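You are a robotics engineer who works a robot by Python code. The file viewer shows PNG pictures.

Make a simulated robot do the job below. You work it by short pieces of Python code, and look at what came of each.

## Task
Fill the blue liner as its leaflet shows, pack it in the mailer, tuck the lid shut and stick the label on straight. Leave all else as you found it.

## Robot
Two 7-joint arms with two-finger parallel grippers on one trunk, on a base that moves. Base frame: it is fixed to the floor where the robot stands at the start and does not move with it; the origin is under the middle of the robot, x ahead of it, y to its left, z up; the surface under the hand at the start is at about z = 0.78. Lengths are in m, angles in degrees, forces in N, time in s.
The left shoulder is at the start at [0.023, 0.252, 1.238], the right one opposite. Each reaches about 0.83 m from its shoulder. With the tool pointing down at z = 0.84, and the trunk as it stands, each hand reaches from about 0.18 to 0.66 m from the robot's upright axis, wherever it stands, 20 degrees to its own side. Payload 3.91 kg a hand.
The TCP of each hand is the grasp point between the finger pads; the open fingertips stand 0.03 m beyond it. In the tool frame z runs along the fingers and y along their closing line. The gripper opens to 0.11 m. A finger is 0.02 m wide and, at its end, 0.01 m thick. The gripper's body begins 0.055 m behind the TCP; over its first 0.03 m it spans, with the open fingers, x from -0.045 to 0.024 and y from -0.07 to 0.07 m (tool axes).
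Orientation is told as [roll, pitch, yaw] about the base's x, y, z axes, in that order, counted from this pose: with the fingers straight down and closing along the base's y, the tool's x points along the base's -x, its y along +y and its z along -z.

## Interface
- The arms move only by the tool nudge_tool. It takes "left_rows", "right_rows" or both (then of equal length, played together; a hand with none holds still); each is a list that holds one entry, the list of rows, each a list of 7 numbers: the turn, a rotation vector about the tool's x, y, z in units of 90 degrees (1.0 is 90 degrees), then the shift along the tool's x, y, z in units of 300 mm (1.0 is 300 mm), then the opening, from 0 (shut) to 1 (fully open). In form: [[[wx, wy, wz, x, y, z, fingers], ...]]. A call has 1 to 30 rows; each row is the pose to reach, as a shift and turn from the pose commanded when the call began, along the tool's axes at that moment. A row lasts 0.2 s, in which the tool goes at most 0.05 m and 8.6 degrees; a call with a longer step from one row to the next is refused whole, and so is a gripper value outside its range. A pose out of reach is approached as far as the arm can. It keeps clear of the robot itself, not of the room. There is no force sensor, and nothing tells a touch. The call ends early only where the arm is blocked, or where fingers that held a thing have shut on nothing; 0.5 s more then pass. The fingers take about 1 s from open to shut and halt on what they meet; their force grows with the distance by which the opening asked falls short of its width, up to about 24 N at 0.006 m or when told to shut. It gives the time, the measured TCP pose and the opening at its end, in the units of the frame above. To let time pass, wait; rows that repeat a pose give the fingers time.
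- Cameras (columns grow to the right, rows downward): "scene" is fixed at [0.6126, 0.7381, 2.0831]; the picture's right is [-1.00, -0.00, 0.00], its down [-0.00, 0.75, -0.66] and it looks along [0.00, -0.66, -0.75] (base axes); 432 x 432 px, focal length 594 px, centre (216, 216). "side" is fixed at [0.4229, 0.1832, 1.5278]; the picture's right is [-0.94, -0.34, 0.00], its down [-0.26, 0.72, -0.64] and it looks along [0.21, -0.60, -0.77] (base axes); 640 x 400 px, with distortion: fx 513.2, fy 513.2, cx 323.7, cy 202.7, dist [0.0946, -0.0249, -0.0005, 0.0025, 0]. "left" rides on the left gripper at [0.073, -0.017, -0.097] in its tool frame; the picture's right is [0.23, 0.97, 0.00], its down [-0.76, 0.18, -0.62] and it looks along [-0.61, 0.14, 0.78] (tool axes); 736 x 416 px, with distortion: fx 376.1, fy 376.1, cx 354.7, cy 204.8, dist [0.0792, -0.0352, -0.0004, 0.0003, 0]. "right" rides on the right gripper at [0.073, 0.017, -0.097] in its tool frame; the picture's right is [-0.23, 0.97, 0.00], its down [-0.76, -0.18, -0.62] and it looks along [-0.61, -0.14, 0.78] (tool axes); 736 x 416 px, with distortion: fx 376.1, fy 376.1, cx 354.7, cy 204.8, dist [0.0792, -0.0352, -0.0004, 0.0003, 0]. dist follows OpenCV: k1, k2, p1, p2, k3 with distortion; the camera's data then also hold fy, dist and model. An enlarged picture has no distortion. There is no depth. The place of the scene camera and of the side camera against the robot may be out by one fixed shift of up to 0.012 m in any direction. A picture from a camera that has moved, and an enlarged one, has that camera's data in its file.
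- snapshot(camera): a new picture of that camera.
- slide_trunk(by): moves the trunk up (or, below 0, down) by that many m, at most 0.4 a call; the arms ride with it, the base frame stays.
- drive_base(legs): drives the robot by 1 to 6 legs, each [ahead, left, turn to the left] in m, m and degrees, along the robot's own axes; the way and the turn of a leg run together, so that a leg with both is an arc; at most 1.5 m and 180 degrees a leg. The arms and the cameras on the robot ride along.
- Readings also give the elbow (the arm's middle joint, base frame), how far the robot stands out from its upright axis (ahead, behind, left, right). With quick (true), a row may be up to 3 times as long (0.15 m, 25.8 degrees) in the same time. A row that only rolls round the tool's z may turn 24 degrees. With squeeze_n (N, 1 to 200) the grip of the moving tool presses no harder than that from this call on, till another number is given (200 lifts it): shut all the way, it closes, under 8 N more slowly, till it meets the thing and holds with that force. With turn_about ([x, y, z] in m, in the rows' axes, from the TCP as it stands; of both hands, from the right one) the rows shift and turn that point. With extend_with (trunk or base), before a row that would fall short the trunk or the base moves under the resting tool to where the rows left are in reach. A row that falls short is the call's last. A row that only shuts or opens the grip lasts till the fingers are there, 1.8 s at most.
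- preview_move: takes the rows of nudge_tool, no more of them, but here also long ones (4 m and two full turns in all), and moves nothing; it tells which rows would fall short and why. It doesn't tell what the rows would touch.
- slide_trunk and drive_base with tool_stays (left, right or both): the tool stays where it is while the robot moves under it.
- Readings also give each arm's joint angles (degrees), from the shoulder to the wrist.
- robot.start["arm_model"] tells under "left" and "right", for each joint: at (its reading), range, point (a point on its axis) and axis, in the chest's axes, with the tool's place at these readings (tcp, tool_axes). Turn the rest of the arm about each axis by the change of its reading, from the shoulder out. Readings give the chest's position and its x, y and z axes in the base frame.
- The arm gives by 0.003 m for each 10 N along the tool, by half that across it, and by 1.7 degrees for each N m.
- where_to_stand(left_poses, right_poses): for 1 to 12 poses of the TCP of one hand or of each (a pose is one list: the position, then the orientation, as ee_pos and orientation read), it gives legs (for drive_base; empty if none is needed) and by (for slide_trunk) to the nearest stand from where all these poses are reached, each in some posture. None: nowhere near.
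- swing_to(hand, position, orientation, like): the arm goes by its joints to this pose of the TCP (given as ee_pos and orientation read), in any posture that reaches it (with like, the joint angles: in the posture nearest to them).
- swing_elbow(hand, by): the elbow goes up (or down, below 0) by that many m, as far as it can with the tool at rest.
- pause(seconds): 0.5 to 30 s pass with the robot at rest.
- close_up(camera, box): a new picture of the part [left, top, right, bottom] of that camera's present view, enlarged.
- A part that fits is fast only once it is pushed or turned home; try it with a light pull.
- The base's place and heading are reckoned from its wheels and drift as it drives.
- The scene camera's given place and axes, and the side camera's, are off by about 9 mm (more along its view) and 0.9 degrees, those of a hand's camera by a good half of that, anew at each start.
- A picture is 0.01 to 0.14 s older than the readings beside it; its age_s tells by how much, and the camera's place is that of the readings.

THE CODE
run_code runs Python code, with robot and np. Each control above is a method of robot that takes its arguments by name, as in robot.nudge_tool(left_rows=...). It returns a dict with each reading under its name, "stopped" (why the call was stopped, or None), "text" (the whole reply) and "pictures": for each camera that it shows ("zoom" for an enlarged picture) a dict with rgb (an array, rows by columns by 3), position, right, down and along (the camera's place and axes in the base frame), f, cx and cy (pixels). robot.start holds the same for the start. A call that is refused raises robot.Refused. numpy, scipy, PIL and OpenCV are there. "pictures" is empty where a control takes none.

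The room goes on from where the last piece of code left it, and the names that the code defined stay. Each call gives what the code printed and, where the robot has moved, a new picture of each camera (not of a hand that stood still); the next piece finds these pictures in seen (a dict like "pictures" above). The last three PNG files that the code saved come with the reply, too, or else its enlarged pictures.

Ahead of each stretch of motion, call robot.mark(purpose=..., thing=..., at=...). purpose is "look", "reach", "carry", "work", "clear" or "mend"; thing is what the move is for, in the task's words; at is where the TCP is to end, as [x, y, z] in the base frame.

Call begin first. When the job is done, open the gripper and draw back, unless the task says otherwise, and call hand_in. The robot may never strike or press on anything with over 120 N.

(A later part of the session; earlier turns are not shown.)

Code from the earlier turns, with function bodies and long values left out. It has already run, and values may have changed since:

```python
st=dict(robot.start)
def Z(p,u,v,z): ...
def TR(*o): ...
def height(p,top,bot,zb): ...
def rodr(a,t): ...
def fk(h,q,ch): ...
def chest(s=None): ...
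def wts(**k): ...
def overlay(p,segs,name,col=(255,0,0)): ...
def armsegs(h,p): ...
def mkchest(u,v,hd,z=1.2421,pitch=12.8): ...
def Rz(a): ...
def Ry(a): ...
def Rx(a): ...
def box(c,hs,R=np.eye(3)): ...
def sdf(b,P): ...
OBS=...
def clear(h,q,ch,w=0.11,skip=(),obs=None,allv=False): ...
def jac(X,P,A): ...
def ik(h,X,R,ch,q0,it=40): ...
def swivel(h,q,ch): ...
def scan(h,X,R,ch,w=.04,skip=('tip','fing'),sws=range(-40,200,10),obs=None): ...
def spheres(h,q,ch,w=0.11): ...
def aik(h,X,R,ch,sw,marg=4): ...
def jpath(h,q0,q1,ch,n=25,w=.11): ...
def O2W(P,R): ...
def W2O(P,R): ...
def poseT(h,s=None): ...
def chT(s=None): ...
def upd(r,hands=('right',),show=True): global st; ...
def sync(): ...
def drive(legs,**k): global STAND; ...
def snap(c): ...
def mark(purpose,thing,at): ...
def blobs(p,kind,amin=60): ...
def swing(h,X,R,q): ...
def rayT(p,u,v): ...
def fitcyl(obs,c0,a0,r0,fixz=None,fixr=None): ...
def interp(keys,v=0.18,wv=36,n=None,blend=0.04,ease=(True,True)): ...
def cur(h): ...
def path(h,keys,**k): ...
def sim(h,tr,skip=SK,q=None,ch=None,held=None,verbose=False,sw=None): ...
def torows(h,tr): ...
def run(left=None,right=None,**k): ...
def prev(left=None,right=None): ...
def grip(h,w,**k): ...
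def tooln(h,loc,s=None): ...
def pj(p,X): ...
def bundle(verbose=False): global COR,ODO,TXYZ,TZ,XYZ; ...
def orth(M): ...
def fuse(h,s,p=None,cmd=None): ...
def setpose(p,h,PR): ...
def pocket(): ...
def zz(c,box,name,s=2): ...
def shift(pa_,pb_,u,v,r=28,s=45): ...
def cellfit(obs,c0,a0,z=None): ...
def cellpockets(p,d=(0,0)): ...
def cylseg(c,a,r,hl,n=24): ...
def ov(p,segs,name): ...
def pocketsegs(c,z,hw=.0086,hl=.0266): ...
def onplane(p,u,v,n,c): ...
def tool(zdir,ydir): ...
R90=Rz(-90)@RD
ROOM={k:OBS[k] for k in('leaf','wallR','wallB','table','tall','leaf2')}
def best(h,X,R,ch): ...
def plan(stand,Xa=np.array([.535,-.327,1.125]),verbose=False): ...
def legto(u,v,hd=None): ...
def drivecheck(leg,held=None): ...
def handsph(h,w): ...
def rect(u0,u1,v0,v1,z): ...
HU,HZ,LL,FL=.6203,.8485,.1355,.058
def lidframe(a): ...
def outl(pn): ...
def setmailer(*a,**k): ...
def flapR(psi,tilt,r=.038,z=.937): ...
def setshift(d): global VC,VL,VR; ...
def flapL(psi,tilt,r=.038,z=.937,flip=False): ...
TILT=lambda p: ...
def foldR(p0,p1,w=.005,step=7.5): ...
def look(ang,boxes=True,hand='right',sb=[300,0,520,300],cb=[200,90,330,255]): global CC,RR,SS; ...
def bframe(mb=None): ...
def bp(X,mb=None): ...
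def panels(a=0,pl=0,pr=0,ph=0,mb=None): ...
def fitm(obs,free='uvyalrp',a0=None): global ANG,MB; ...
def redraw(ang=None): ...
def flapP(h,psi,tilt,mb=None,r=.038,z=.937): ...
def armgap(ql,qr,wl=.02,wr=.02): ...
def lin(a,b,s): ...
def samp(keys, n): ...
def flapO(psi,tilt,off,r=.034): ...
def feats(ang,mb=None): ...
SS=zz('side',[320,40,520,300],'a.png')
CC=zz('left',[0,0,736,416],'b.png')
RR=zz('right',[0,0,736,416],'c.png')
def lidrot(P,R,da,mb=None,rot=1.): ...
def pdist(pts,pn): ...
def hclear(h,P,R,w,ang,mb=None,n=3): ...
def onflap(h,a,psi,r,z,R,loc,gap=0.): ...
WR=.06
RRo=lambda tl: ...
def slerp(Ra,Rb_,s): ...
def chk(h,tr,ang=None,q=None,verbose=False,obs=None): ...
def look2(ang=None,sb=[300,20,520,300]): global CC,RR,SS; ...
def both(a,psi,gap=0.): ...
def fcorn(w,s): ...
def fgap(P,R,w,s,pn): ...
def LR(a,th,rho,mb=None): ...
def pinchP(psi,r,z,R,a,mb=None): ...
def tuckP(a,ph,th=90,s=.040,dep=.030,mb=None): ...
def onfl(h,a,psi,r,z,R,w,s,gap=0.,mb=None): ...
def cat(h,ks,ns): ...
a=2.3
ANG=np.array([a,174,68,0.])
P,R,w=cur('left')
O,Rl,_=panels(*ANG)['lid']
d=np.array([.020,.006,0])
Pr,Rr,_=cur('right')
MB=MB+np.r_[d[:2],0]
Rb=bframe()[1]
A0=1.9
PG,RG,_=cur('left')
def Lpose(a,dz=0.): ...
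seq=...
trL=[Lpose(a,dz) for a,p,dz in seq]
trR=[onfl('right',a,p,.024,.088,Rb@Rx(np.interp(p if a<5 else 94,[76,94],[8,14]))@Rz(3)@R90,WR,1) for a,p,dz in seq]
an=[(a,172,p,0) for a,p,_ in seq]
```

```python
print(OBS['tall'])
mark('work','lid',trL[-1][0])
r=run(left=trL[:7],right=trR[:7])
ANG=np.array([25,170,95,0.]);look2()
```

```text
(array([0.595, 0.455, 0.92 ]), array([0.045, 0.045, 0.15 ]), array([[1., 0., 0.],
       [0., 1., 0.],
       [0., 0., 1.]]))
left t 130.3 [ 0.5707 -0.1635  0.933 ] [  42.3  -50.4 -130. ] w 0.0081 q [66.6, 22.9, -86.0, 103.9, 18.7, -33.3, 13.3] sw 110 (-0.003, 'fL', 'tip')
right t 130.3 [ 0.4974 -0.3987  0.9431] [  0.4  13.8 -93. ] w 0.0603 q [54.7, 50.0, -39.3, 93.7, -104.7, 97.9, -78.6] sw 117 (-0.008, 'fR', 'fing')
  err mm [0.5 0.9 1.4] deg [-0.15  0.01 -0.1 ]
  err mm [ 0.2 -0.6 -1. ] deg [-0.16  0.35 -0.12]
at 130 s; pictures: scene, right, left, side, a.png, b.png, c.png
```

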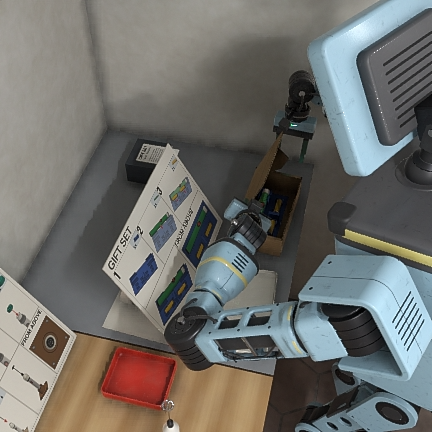

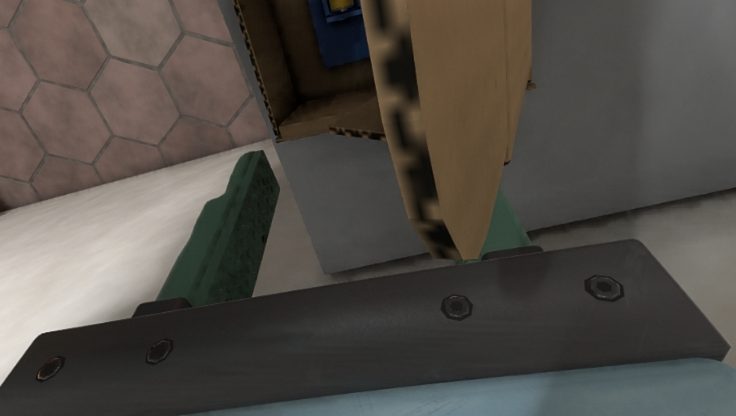

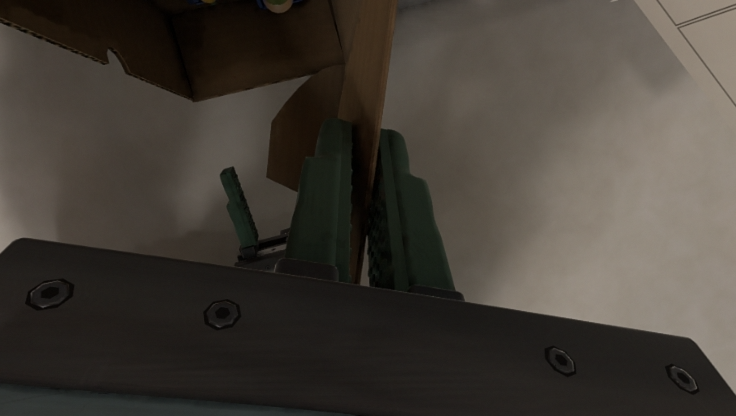

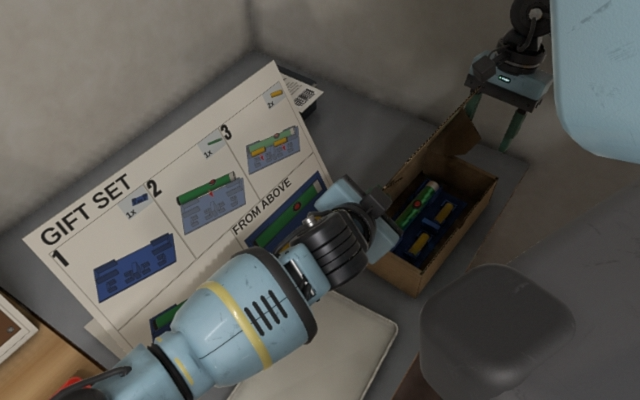

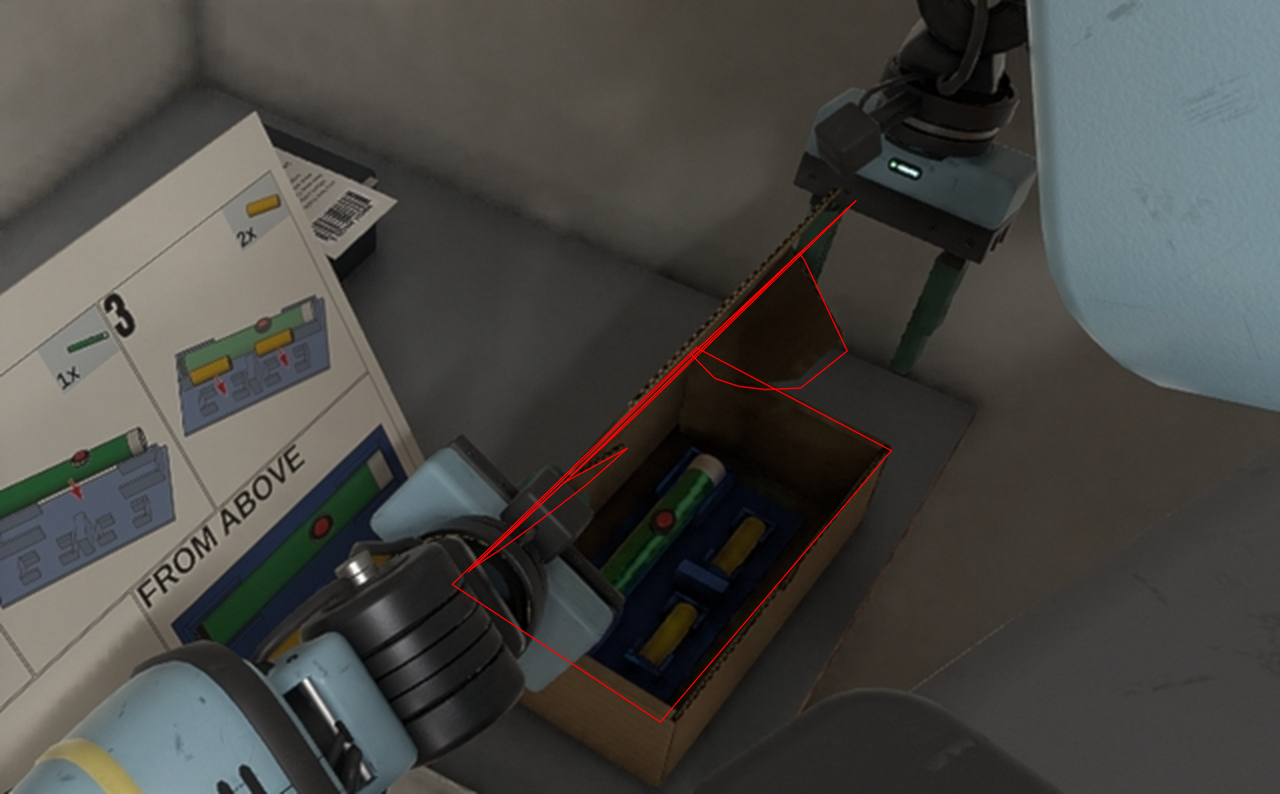

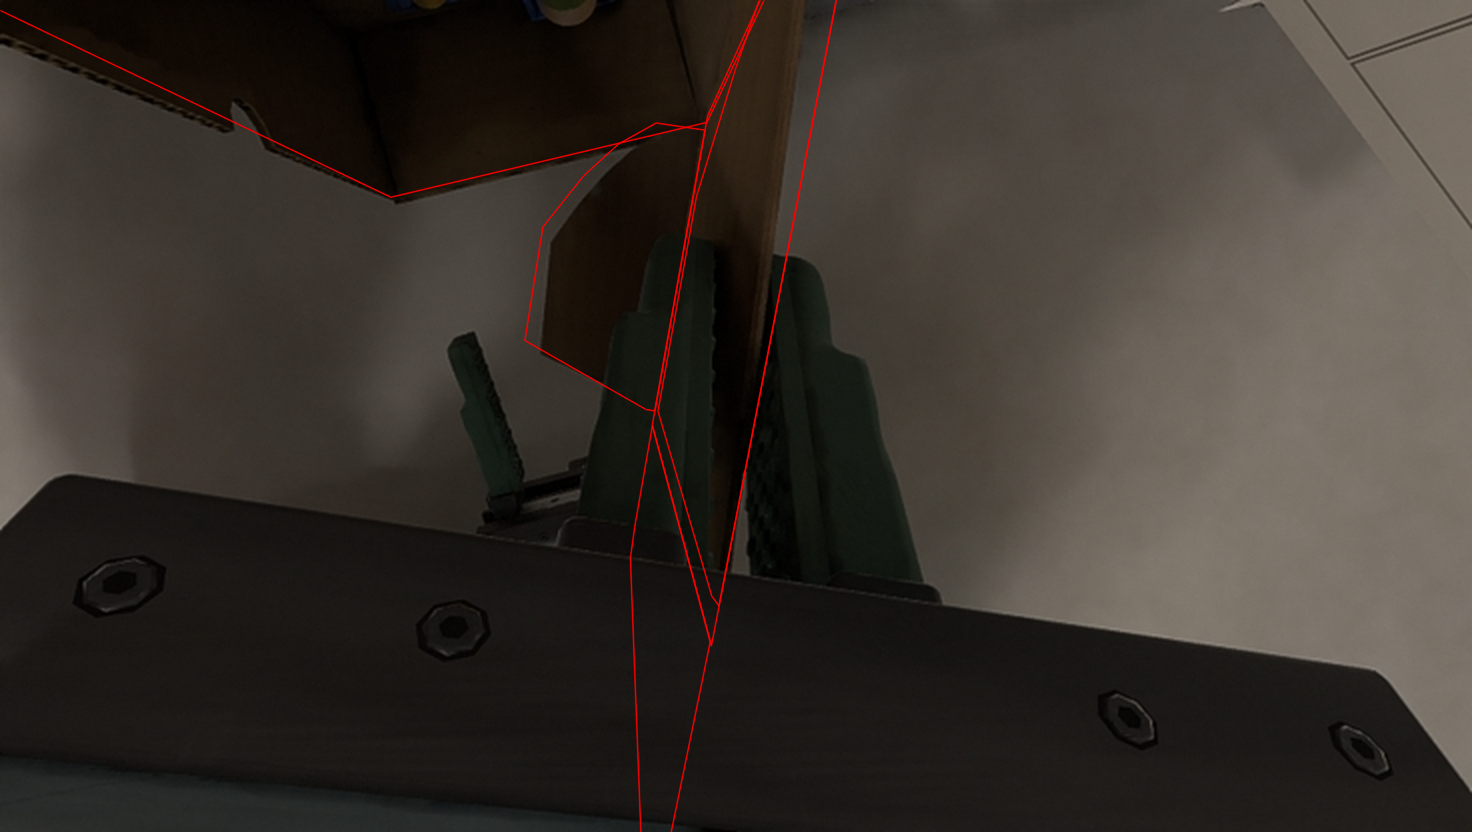

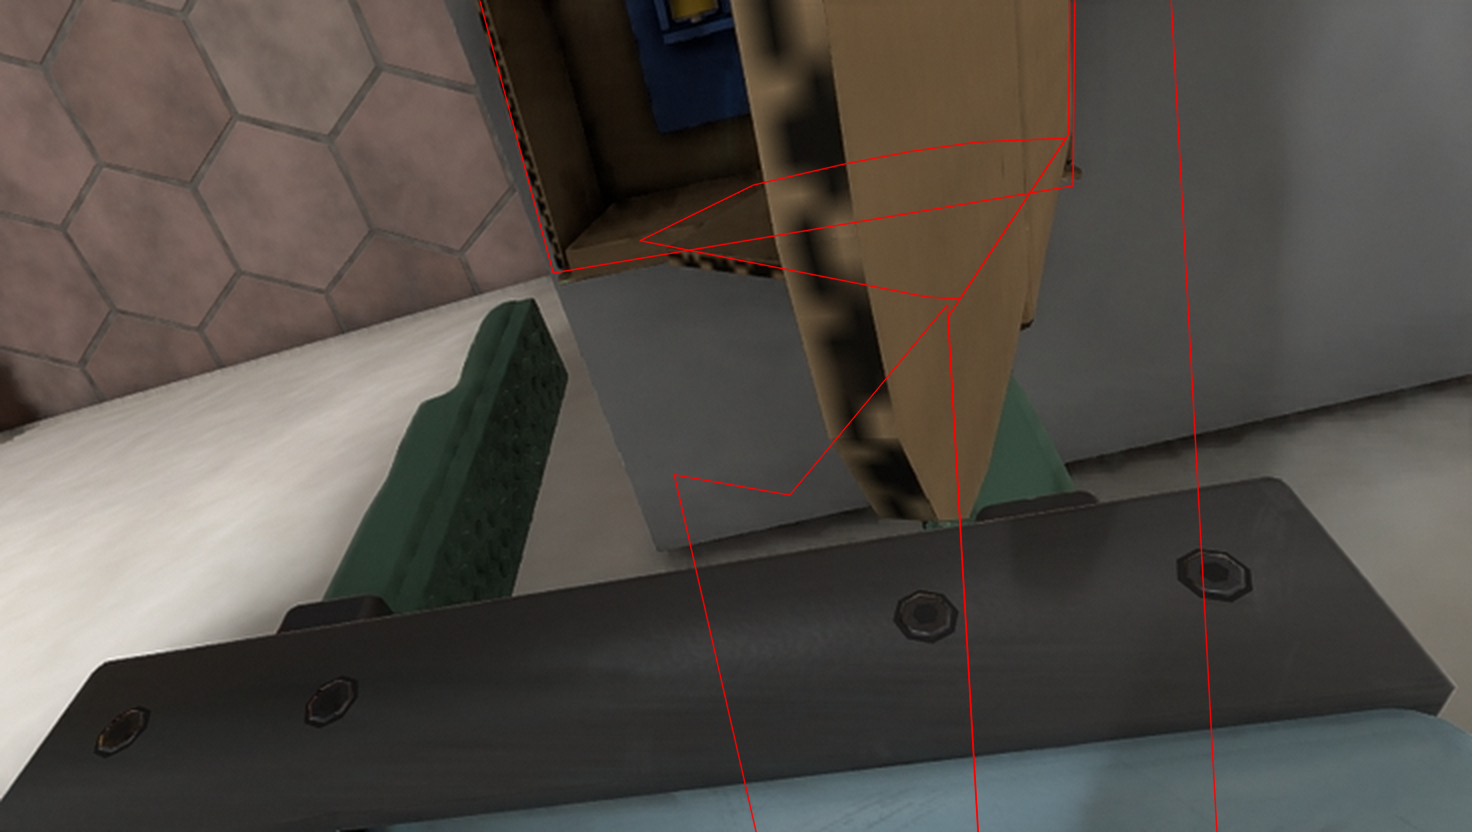

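```python
fitm([('FLt',SS,673,722),('FRt',SS,891,449),('FLb',SS,660,786),('tR',SS,833,193),('tL',SS,630,403),('fRt',SS,843,343),('fRb',SS,802,377),
('FRt',CC,397,204),('fRt',CC,541,353),('fRb',CC,551,243),('FRt',RR,559,283),('fRt',RR,669,258),('crR',RR,1022,322),('tL-tR',RR,790,100),('BRt',RR,1080,178)],free='uvyar')
print(hclear('right',*cur('right'),ANG));P,R,w=cur('right');O,Rf,_=panels(*ANG)['fR'];tipf=Rf.T@(P+R@[.009,WR/2+.004,.0295]-O);print('right tip on flap',np.round(tipf,4))
P,R,w=cur('left');O,Rl,_=panels(*ANG)['lid'];print('left tip in lid',np.round(Rl.T@(P+.03*R[:,2]-O),4))
A0=ANG[0];PG,RG,_=cur('left');Pr,Rr,_=cur('right');lc=np.array([.009,WR/2+.004,.0295]);Rb=bframe()[1]
def Rpose(a,out=0):
    O=bp([.069,0,HZ]);Q=Rb@Ry(-(a-A0))@Rb.T;return O+Q@(Pr+Rr@lc-O)-Rr@lc+Rb@[0,-out,0],Rr,WR
As=[A0+3,A0+8,A0+14,A0+20,A0+26,53,56]
trL=[Lpose(a) for a in As];trR=[Rpose(a,np.interp(a,[45,56],[0,.002])) for a in As];an=[(a,170,ANG[2],0) for a in As]
qL=chk('left',trL,an);qR=chk('right',trR,an);print([hclear('right',*k,b)[1] for k,b in zip(trR,an)])
```

```text
MB [ 0.5311 -0.2706 -4.145 ] a,pl,pr,ph [ 21.6 170.   93.7   0. ] [1.5 1.4 2.8 5.6 2.1 3.5 1.2 2.9 1.4 2.6 0.3 0.7 0.7 2.  1. ]
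[(-0.0002, 'fR', 'tip+'), (0.0096, 'tuck', 'body+'), (0.0104, 'lid', 'fing+')]
right tip on flap [ 0.0015 -0.0297  0.0866]
left tip in lid [-0.0037  0.0832  0.0756]
left 7 rows; hand (-0.0064, 'lid', 'fing+') 0 room (0.03, 'tall', 'up') 0 q [ 49.  19. -85. 103. -29. -40.   9.] sw 126
right 7 rows; hand (-0.0003, 'fR', 'tip+') 1 room (0.019, 'wallR', 'elb') 2 q [  47.   53.  -39.   97. -106.   91.  -80.] sw 113
[(0.0094, 'lid', 'fing+'), (0.0081, 'lid', 'fing+'), (0.0066, 'lid', 'fing+'), (0.0056, 'lid', 'fing+'), (0.0055, 'lid', 'fing+'), (0.0064, 'lid', 'fing+'), (0.0069, 'lid', 'fing+')]
at 130 s; pictures: none, as the robot has not moved
```

```python
r=run(left=trL,right=trR)
ANG=np.array([56,170,90,0.]);look2()
```

```text
left t 132.2 [ 0.5303 -0.1608  0.8977] [  72.6  -25.2 -149.5] w 0.0082 q [49.9, 19.1, -85.3, 103.7, -28.5, -39.7, 9.2] sw 125 (0.026, 'fL', 'tip')
right t 132.2 [ 0.4681 -0.3985  0.8978] [  0.4  13.8 -93. ] w 0.0603 q [46.6, 52.7, -38.3, 96.1, -106.3, 92.0, -80.4] sw 114 (0.009, 'fR', 'fing')
  err mm [0.3 0.6 1.9] deg [-0.03  0.07 -0.35]
  err mm [-0.2 -0.5 -0.5] deg [-0.16  0.35 -0.12]
at 132 s; pictures: scene, right, left, side, a.png, b.png, c.png
```

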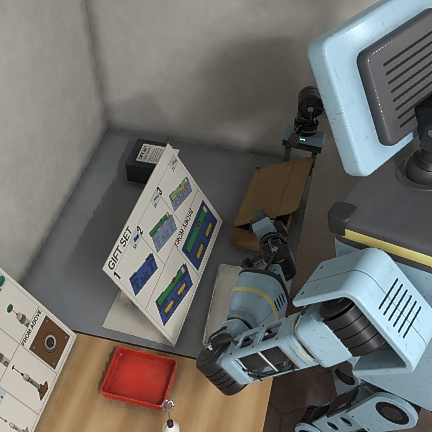

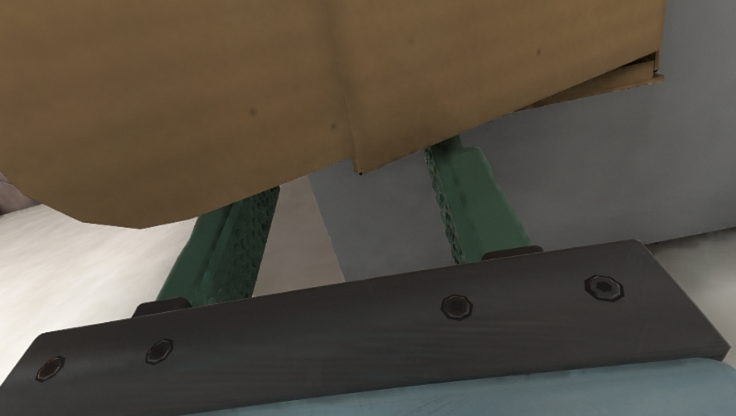

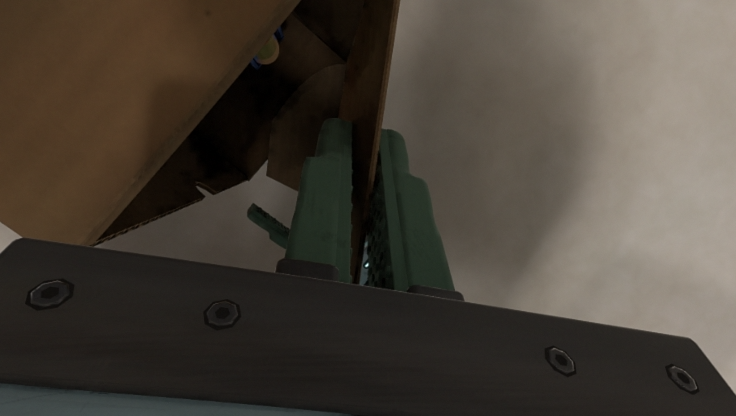

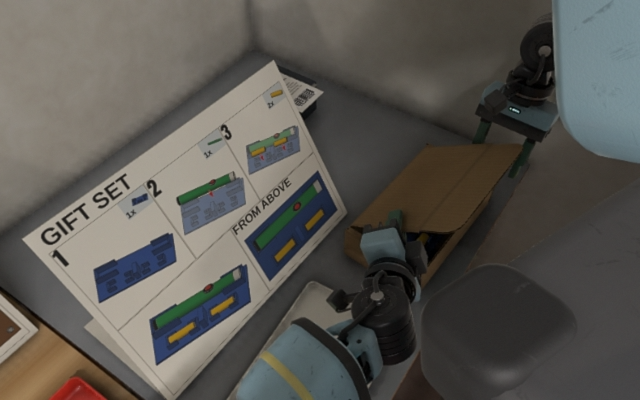

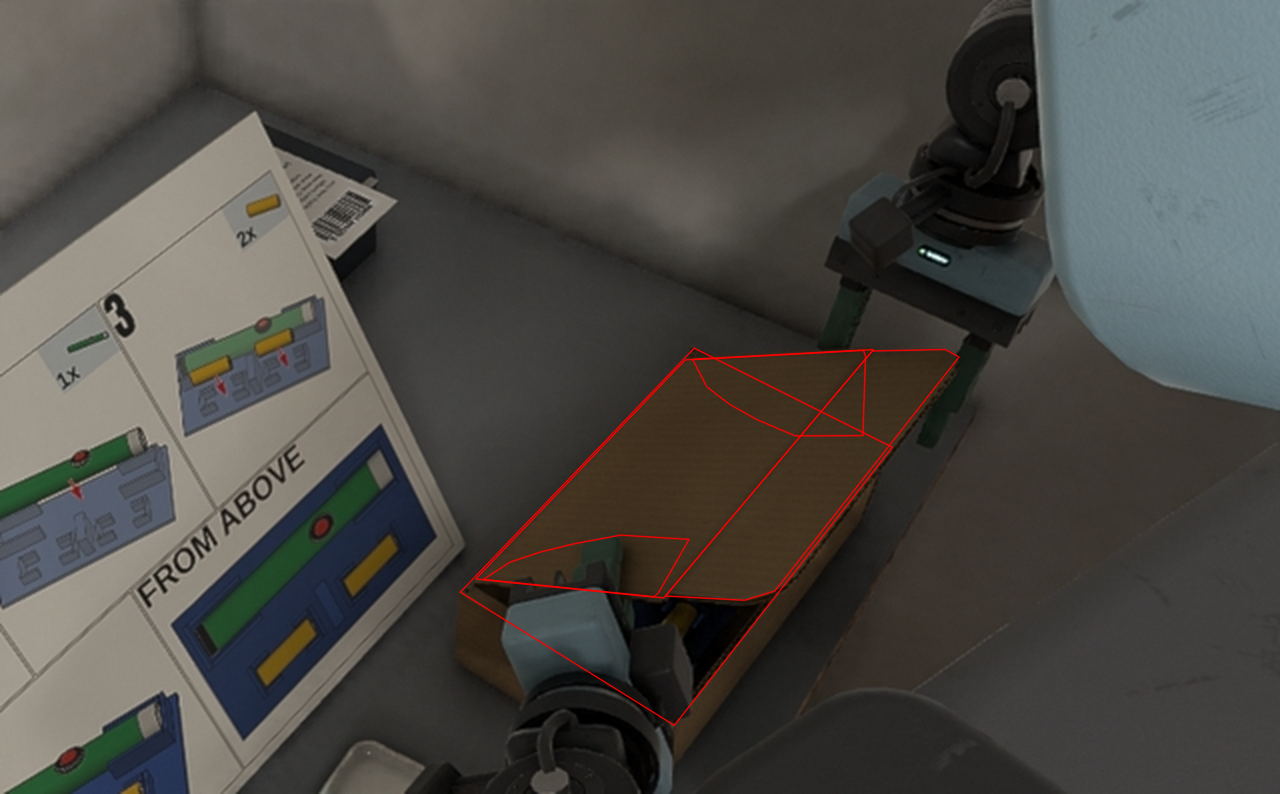

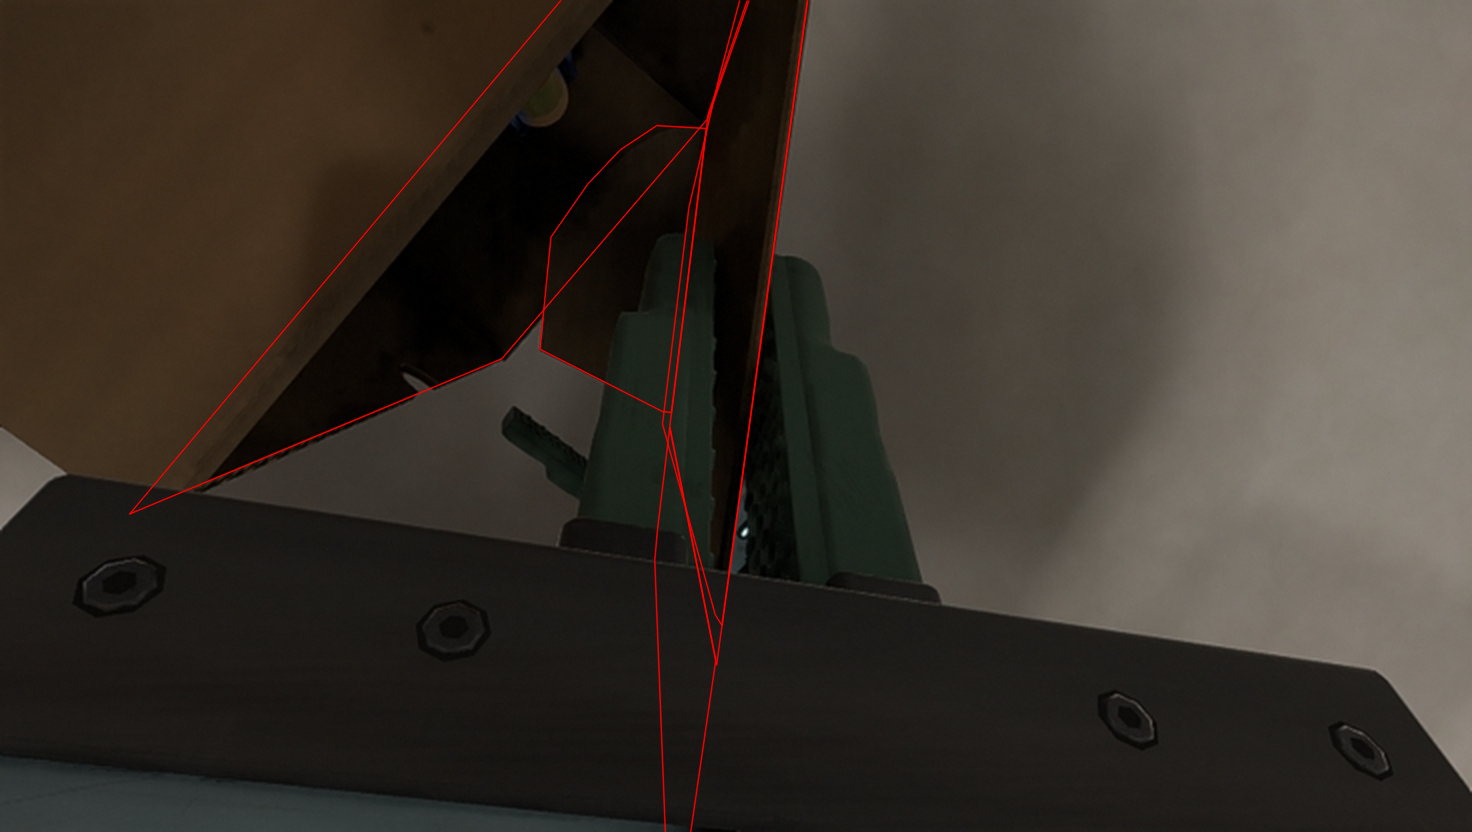

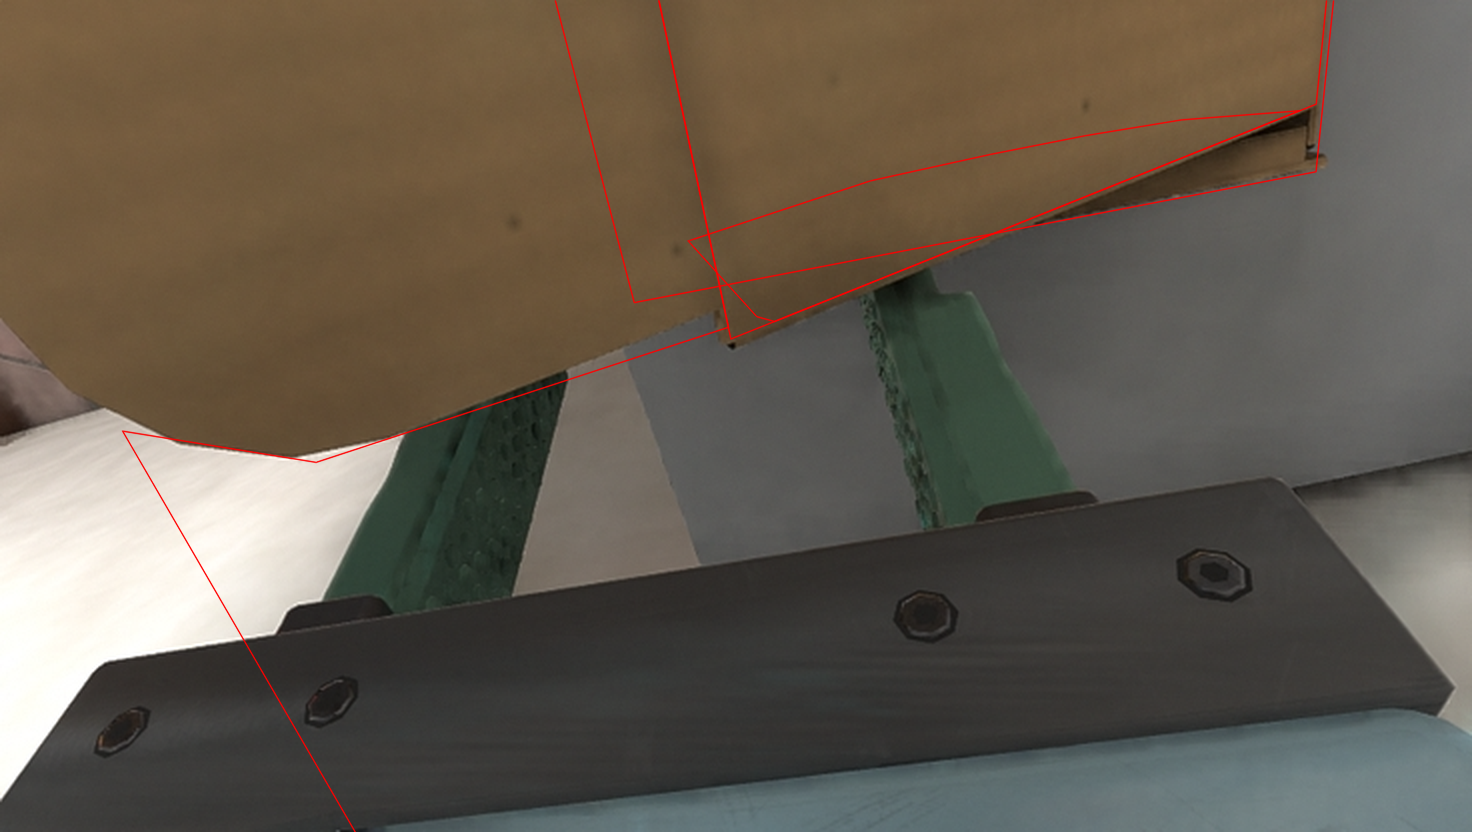

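```python
WP=.10
def pushP(a,ph,tau,y,s=.045,gap=0.,w=WP,mb=None,tl=0):
    O,Rt,_=panels(a,170,87,ph,mb=mb)['tuck'];R=bframe(mb)[1]@Ry(-tau)@Rx(tl)@R90
    e=R@[0,-w/2,.03];P=O+Rt@[0,y,s]-e;c=fcorn(w,-1)[:4]@R.T
    P+=Rt[:,0]*(.0018+gap-((c+P-O)@Rt[:,0]).min());return P,R,w
ql=np.array(st['left_joint angles'],float)
for y in(.045,.03,.015):
    qr=np.array(st['right_joint angles'],float);print('y',y)
    for a,ph,tau in((56,0,-8),(56,30,-6),(56,60,4),(56,90,14),(64,104,20),(69,101,20)):
        K=pushP(a,ph,tau,y);qr,e=ik('right',K[0],K[1],chT(),qr);q2,_=ik('left',*lidrot(*cur('left')[:2],a-56),chT(),ql)
        print(' ',a,ph,np.round(K[0],3),np.round(qr),round(e,4),round(swivel('right',qr,chT())),armgap(q2,qr,.008,WP),hclear('right',*K,(a,170,87,ph)),clear('right',qr,chT(),WP,obs=ROOM))
```

```text
y 0.045
  56 0 [ 0.51  -0.224  0.976] [  66.   31.  -56.  107. -111.  115.  -43.] 0 121 (np.float64(0.052), 'tip', 'tip') [(0.0006, 'tuck', 'tip-'), (0.047, 'lid', 'tip-'), (0.0591, 'fL', 'tip+')] (0.075, 'wallR', 'elb')
  56 30 [ 0.499 -0.223  0.954] [  63.   34.  -57.  110. -114.  112.  -43.] 0 121 (np.float64(0.035), 'tip', 'tip') [(0.0005, 'tuck', 'tip-'), (0.0263, 'lid', 'tip+'), (0.0368, 'fL', 'tip+')] (0.07, 'wallR', 'elb')
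  56 60 [ 0.498 -0.223  0.94 ] [  59.   38.  -58.  117. -122.  104.  -43.] 0 119 (np.float64(0.033), 'tip', 'tip') [(0.0018, 'tuck', 'tip-'), (0.024, 'lid', 'tip+'), (0.0346, 'fL', 'tip+')] (0.06, 'wallR', 'elb')
  56 90 [ 0.506 -0.224  0.929] [  56.   40.  -58.  121. -132.   95.  -42.] 0 118 (np.float64(0.039), 'tip', 'tip') [(0.0024, 'tuck', 'tip-'), (0.0299, 'lid', 'tip+'), (0.0385, 'box', 'tip-')] (0.054, 'wallR', 'elb')
  64 104 [ 0.507 -0.224  0.91 ] [  52.   42.  -60.  123. -139.   88.  -42.] 0 117 (np.float64(0.043), 'tip', 'tip') [(0.0022, 'tuck', 'tip-'), (0.0137, 'box', 'tip-'), (0.0243, 'lid', 'fing-')] (0.053, 'wallR', 'elb')
  69 101 [ 0.504 -0.224  0.898] [  51.   42.  -60.  122. -141.   87.  -42.] 0 117 (np.float64(0.041), 'tip', 'tip') [(0.0021, 'tuck', 'tip-'), (0.0032, 'box', 'tip-'), (0.0216, 'lid', 'tip+')] (0.054, 'wallR', 'elb')
y 0.03
  56 0 [ 0.509 -0.239  0.976] [  66.   33.  -55.  107. -111.  115.  -46.] 0 121 (np.float64(0.061), 'tip', 'tip') [(0.0006, 'tuck', 'tip-'), (0.047, 'lid', 'tip-'), (0.0621, 'fL', 'tip+')] (0.069, 'wallR', 'elb')
  56 30 [ 0.498 -0.238  0.954] [  63.   35.  -56.  110. -114.  111.  -46.] 0 120 (np.float64(0.047), 'tip', 'tip') [(0.0005, 'tuck', 'tip-'), (0.0263, 'lid', 'tip+'), (0.0409, 'fL', 'tip+')] (0.064, 'wallR', 'elb')
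  56 60 [ 0.497 -0.238  0.94 ] [  58.   39.  -56.  117. -122.  103.  -45.] 0 119 (np.float64(0.046), 'tip', 'tip') [(0.0018, 'tuck', 'tip-'), (0.024, 'lid', 'tip+'), (0.0389, 'fL', 'tip+')] (0.054, 'wallR', 'elb')
  56 90 [ 0.505 -0.239  0.929] [  55.   42.  -56.  121. -131.   94.  -45.] 0 118 (np.float64(0.05), 'tip', 'tip') [(0.0024, 'tuck', 'tip-'), (0.0299, 'lid', 'tip+'), (0.0385, 'box', 'tip-')] (0.049, 'wallR', 'elb')
  64 104 [ 0.506 -0.239  0.91 ] [  51.   44.  -58.  122. -139.   87.  -44.] 0 117 (np.float64(0.051), 'body', 'cam') [(0.0022, 'tuck', 'tip-'), (0.0137, 'box', 'tip-'), (0.0243, 'lid', 'fing-')] (0.048, 'wallR', 'elb')
  69 101 [ 0.503 -0.239  0.898] [  50.   44.  -58.  122. -140.   86.  -44.] 0 116 (np.float64(0.049), 'body', 'cam') [(0.0021, 'tuck', 'tip-'), (0.0032, 'box', 'tip-'), (0.0216, 'lid', 'tip+')] (0.049, 'wallR', 'elb')
y 0.015
  56 0 [ 0.508 -0.254  0.976] [  65.   35.  -54.  106. -111.  115.  -48.] 0 121 (np.float64(0.072), 'tip', 'tip') [(0.0006, 'tuck', 'tip-'), (0.047, 'lid', 'tip-'), (0.0678, 'fL', 'tip+')] (0.063, 'wallR', 'elb')
  56 30 [ 0.497 -0.253  0.954] [  62.   37.  -54.  109. -114.  111.  -48.] 0 120 (np.float64(0.061), 'tip', 'tip') [(0.0005, 'tuck', 'tip-'), (0.0263, 'lid', 'tip+'), (0.0489, 'fL', 'tip+')] (0.059, 'wallR', 'elb')
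  56 60 [ 0.496 -0.253  0.94 ] [  58.   41.  -54.  116. -122.  103.  -47.] 0 119 (np.float64(0.06), 'tip', 'tip') [(0.0018, 'tuck', 'tip-'), (0.024, 'lid', 'tip+'), (0.0472, 'fL', 'tip+')] (0.049, 'wallR', 'elb')
  56 90 [ 0.504 -0.254  0.929] [  54.   44.  -54.  120. -130.   94.  -47.] 0 117 (np.float64(0.063), 'tip', 'tip') [(0.0024, 'tuck', 'tip-'), (0.0299, 'lid', 'tip+'), (0.0385, 'box', 'tip-')] (0.045, 'wallR', 'elb')
  64 104 [ 0.505 -0.254  0.91 ] [  50.   45.  -55.  122. -138.   86.  -47.] 0 116 (np.float64(0.059), 'body', 'cam') [(0.0022, 'tuck', 'tip-'), (0.0137, 'box', 'tip-'), (0.0243, 'lid', 'fing-')] (0.044, 'wallR', 'elb')
  69 101 [ 0.502 -0.253  0.898] [  48.   46.  -56.  121. -139.   85.  -47.] 0 116 (np.float64(0.058), 'body', 'cam') [(0.0021, 'tuck', 'tip-'), (0.0032, 'box', 'tip-'), (0.0216, 'lid', 'tip+')] (0.045, 'wallR', 'elb')
at 132 s; pictures: none, as the robot has not moved
```

```python
YP=.055;Rb=bframe()[1];Pr,Rr,_=cur('right');K0=pushP(56,0,2,YP,.041,.004)
trR=path('right',[(Pr+Rb@[0,-.012,.02],slerp(Rr,K0[1],.15),.065),(Pr+Rb@[.015,-.012,.095],slerp(Rr,K0[1],.7),.085),(K0[0]+Rb@[0,-.04,.022],K0[1],WP),K0],v=.16)
ANG=np.array([56,170,88,0.]);qR=chk('right',trR,verbose=False);print([hclear('right',*k,ANG)[0] for k in trR]);print(min(armgap(ql,q,.008,WP) for q in qR))
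mark('reach','lid',K0[0])
r=run(right=trR)
look2()
```

```text
right 12 rows; hand (0.0015, 'fR', 'tip+') 0 room (0.011, 'wallR', 'elb') 3 q [  62.   31.  -51.  115. -119.  114.  -43.] sw 126
[(0.0015, 'fR', 'tip+'), (0.0117, 'fR', 'tip+'), (0.0239, 'tuck', 'fing-'), (0.0217, 'tuck', 'tip-'), (0.0128, 'tuck', 'tip-'), (0.0112, 'tuck', 'tip-'), (0.0146, 'tuck', 'tip-'), (0.0181, 'tuck', 'tip-'), (0.0212, 'tuck', 'tip-'), (0.0162, 'tuck', 'tip-'), (0.0066, 'tuck', 'tip-'), (0.0049, 'tuck', 'tip-')]
(np.float64(0.064), 'tip', 'tip')
right t 135.0 [ 0.5123 -0.2139  0.9863] [  1.6  -0.3 -94.3] w 0.098 q [76.8, 38.1, -70.2, 114.5, -108.8, 100.0, -36.5] sw 108 (0.001, 'lid', 'tip')
  err mm [-0.3  0.3 -1.1] deg [-0.27  0.42 -0.14]
at 135 s; pictures: scene, right, side, a.png, b.png, c.png
```

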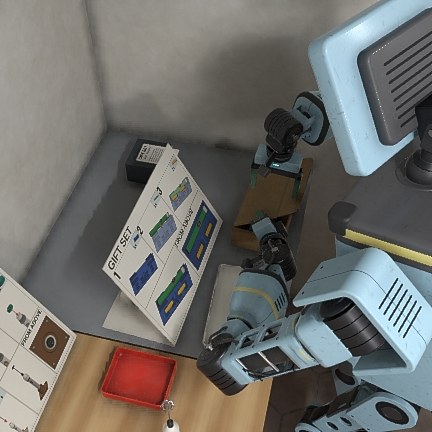

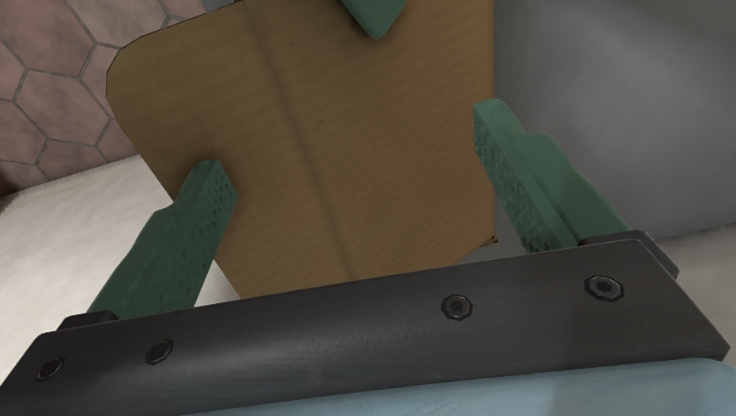

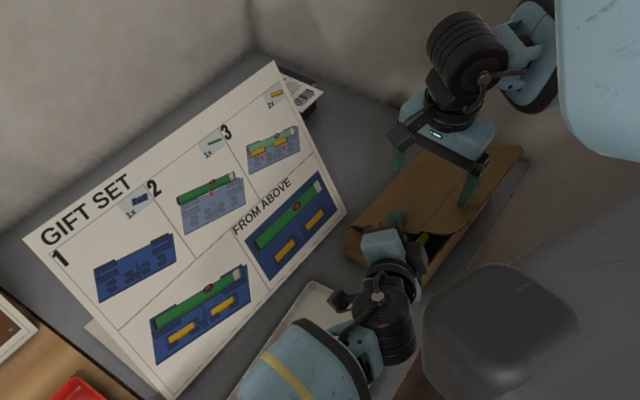

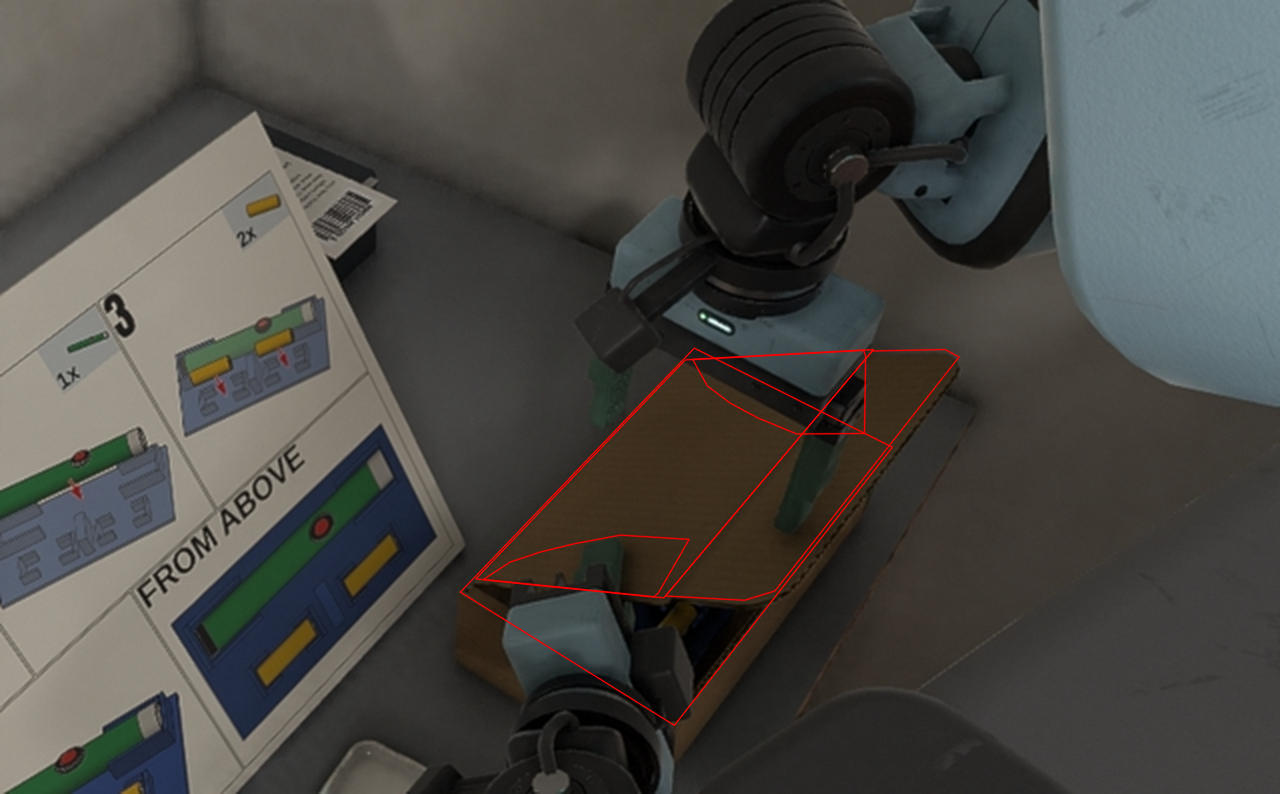

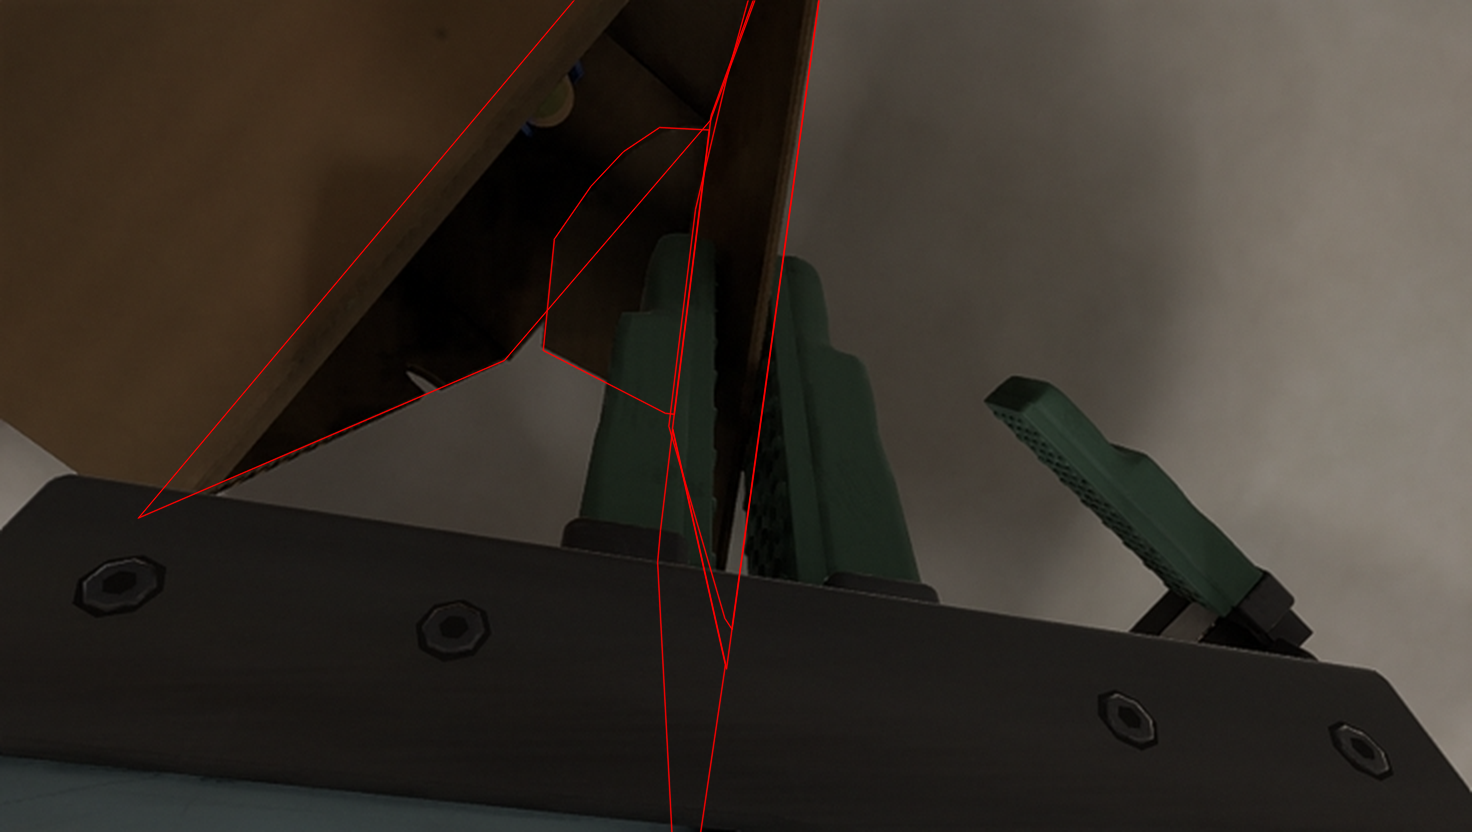

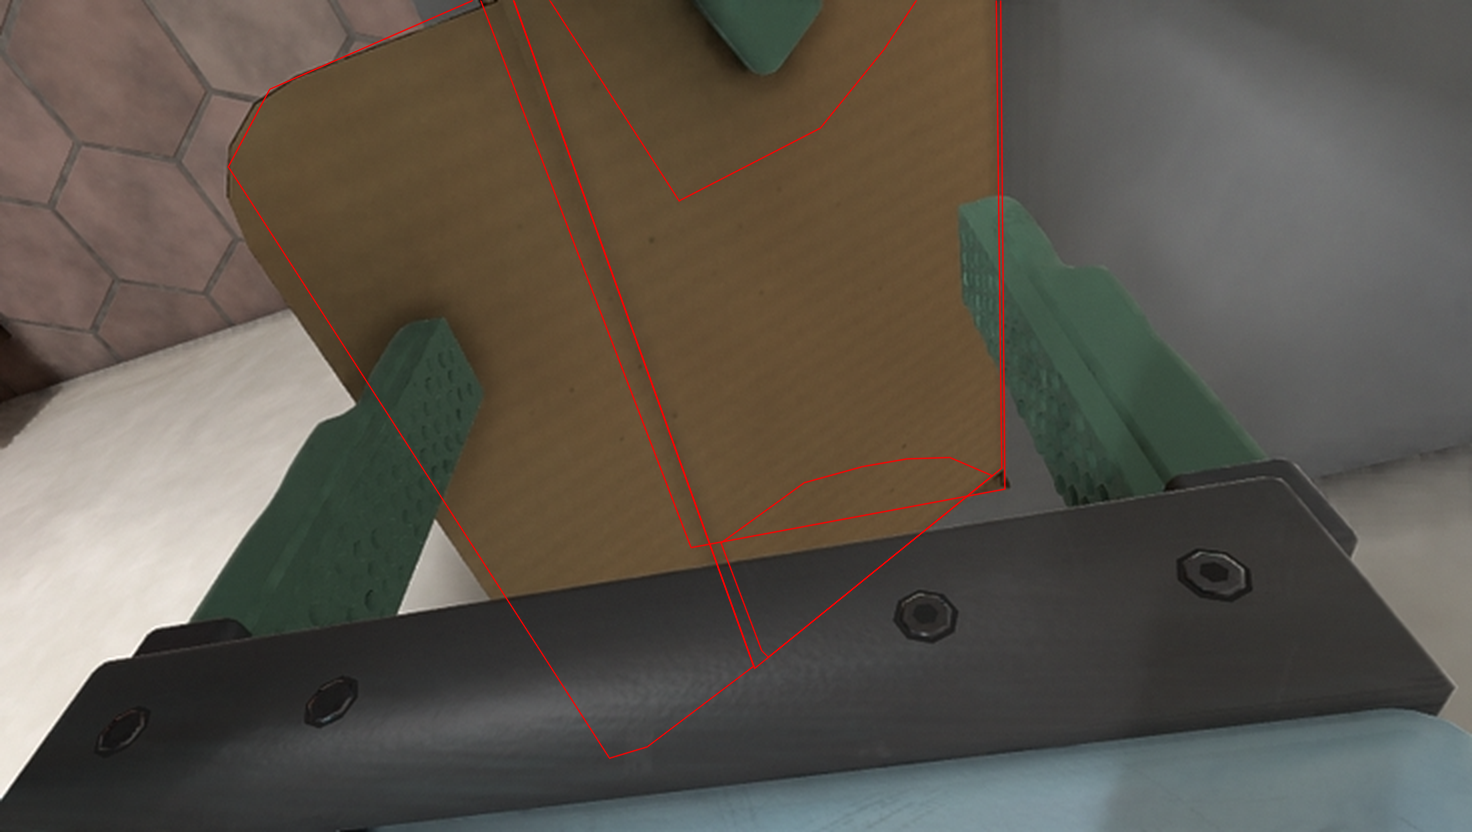

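```python
LL=.136;FL=.0605
tauf=lambda ph:np.interp(ph,[0,35,104],[2,2,20])
trR=[pushP(56,ph,tauf(ph),YP,np.interp(ph,[0,35],[.042,.047])) for ph in(1,7,15,23,30,35)]
mark('work','lid',trR[-1][0])
r=run(right=trR)
ANG=np.array([56,170,88,35.]);look2()
```

```text
right t 136.5 [ 0.4946 -0.2124  0.9574] [  1.8   0.  -94.2] w 0.1004 q [73.2, 40.3, -71.9, 117.6, -112.1, 97.3, -35.2] sw 107 (-0.011, 'tuck', 'carr')
  err mm [1.2 0.3 0.1] deg [ 0.01  0.2  -0.04]
at 137 s; pictures: scene, right, side, a.png, b.png, c.png
```

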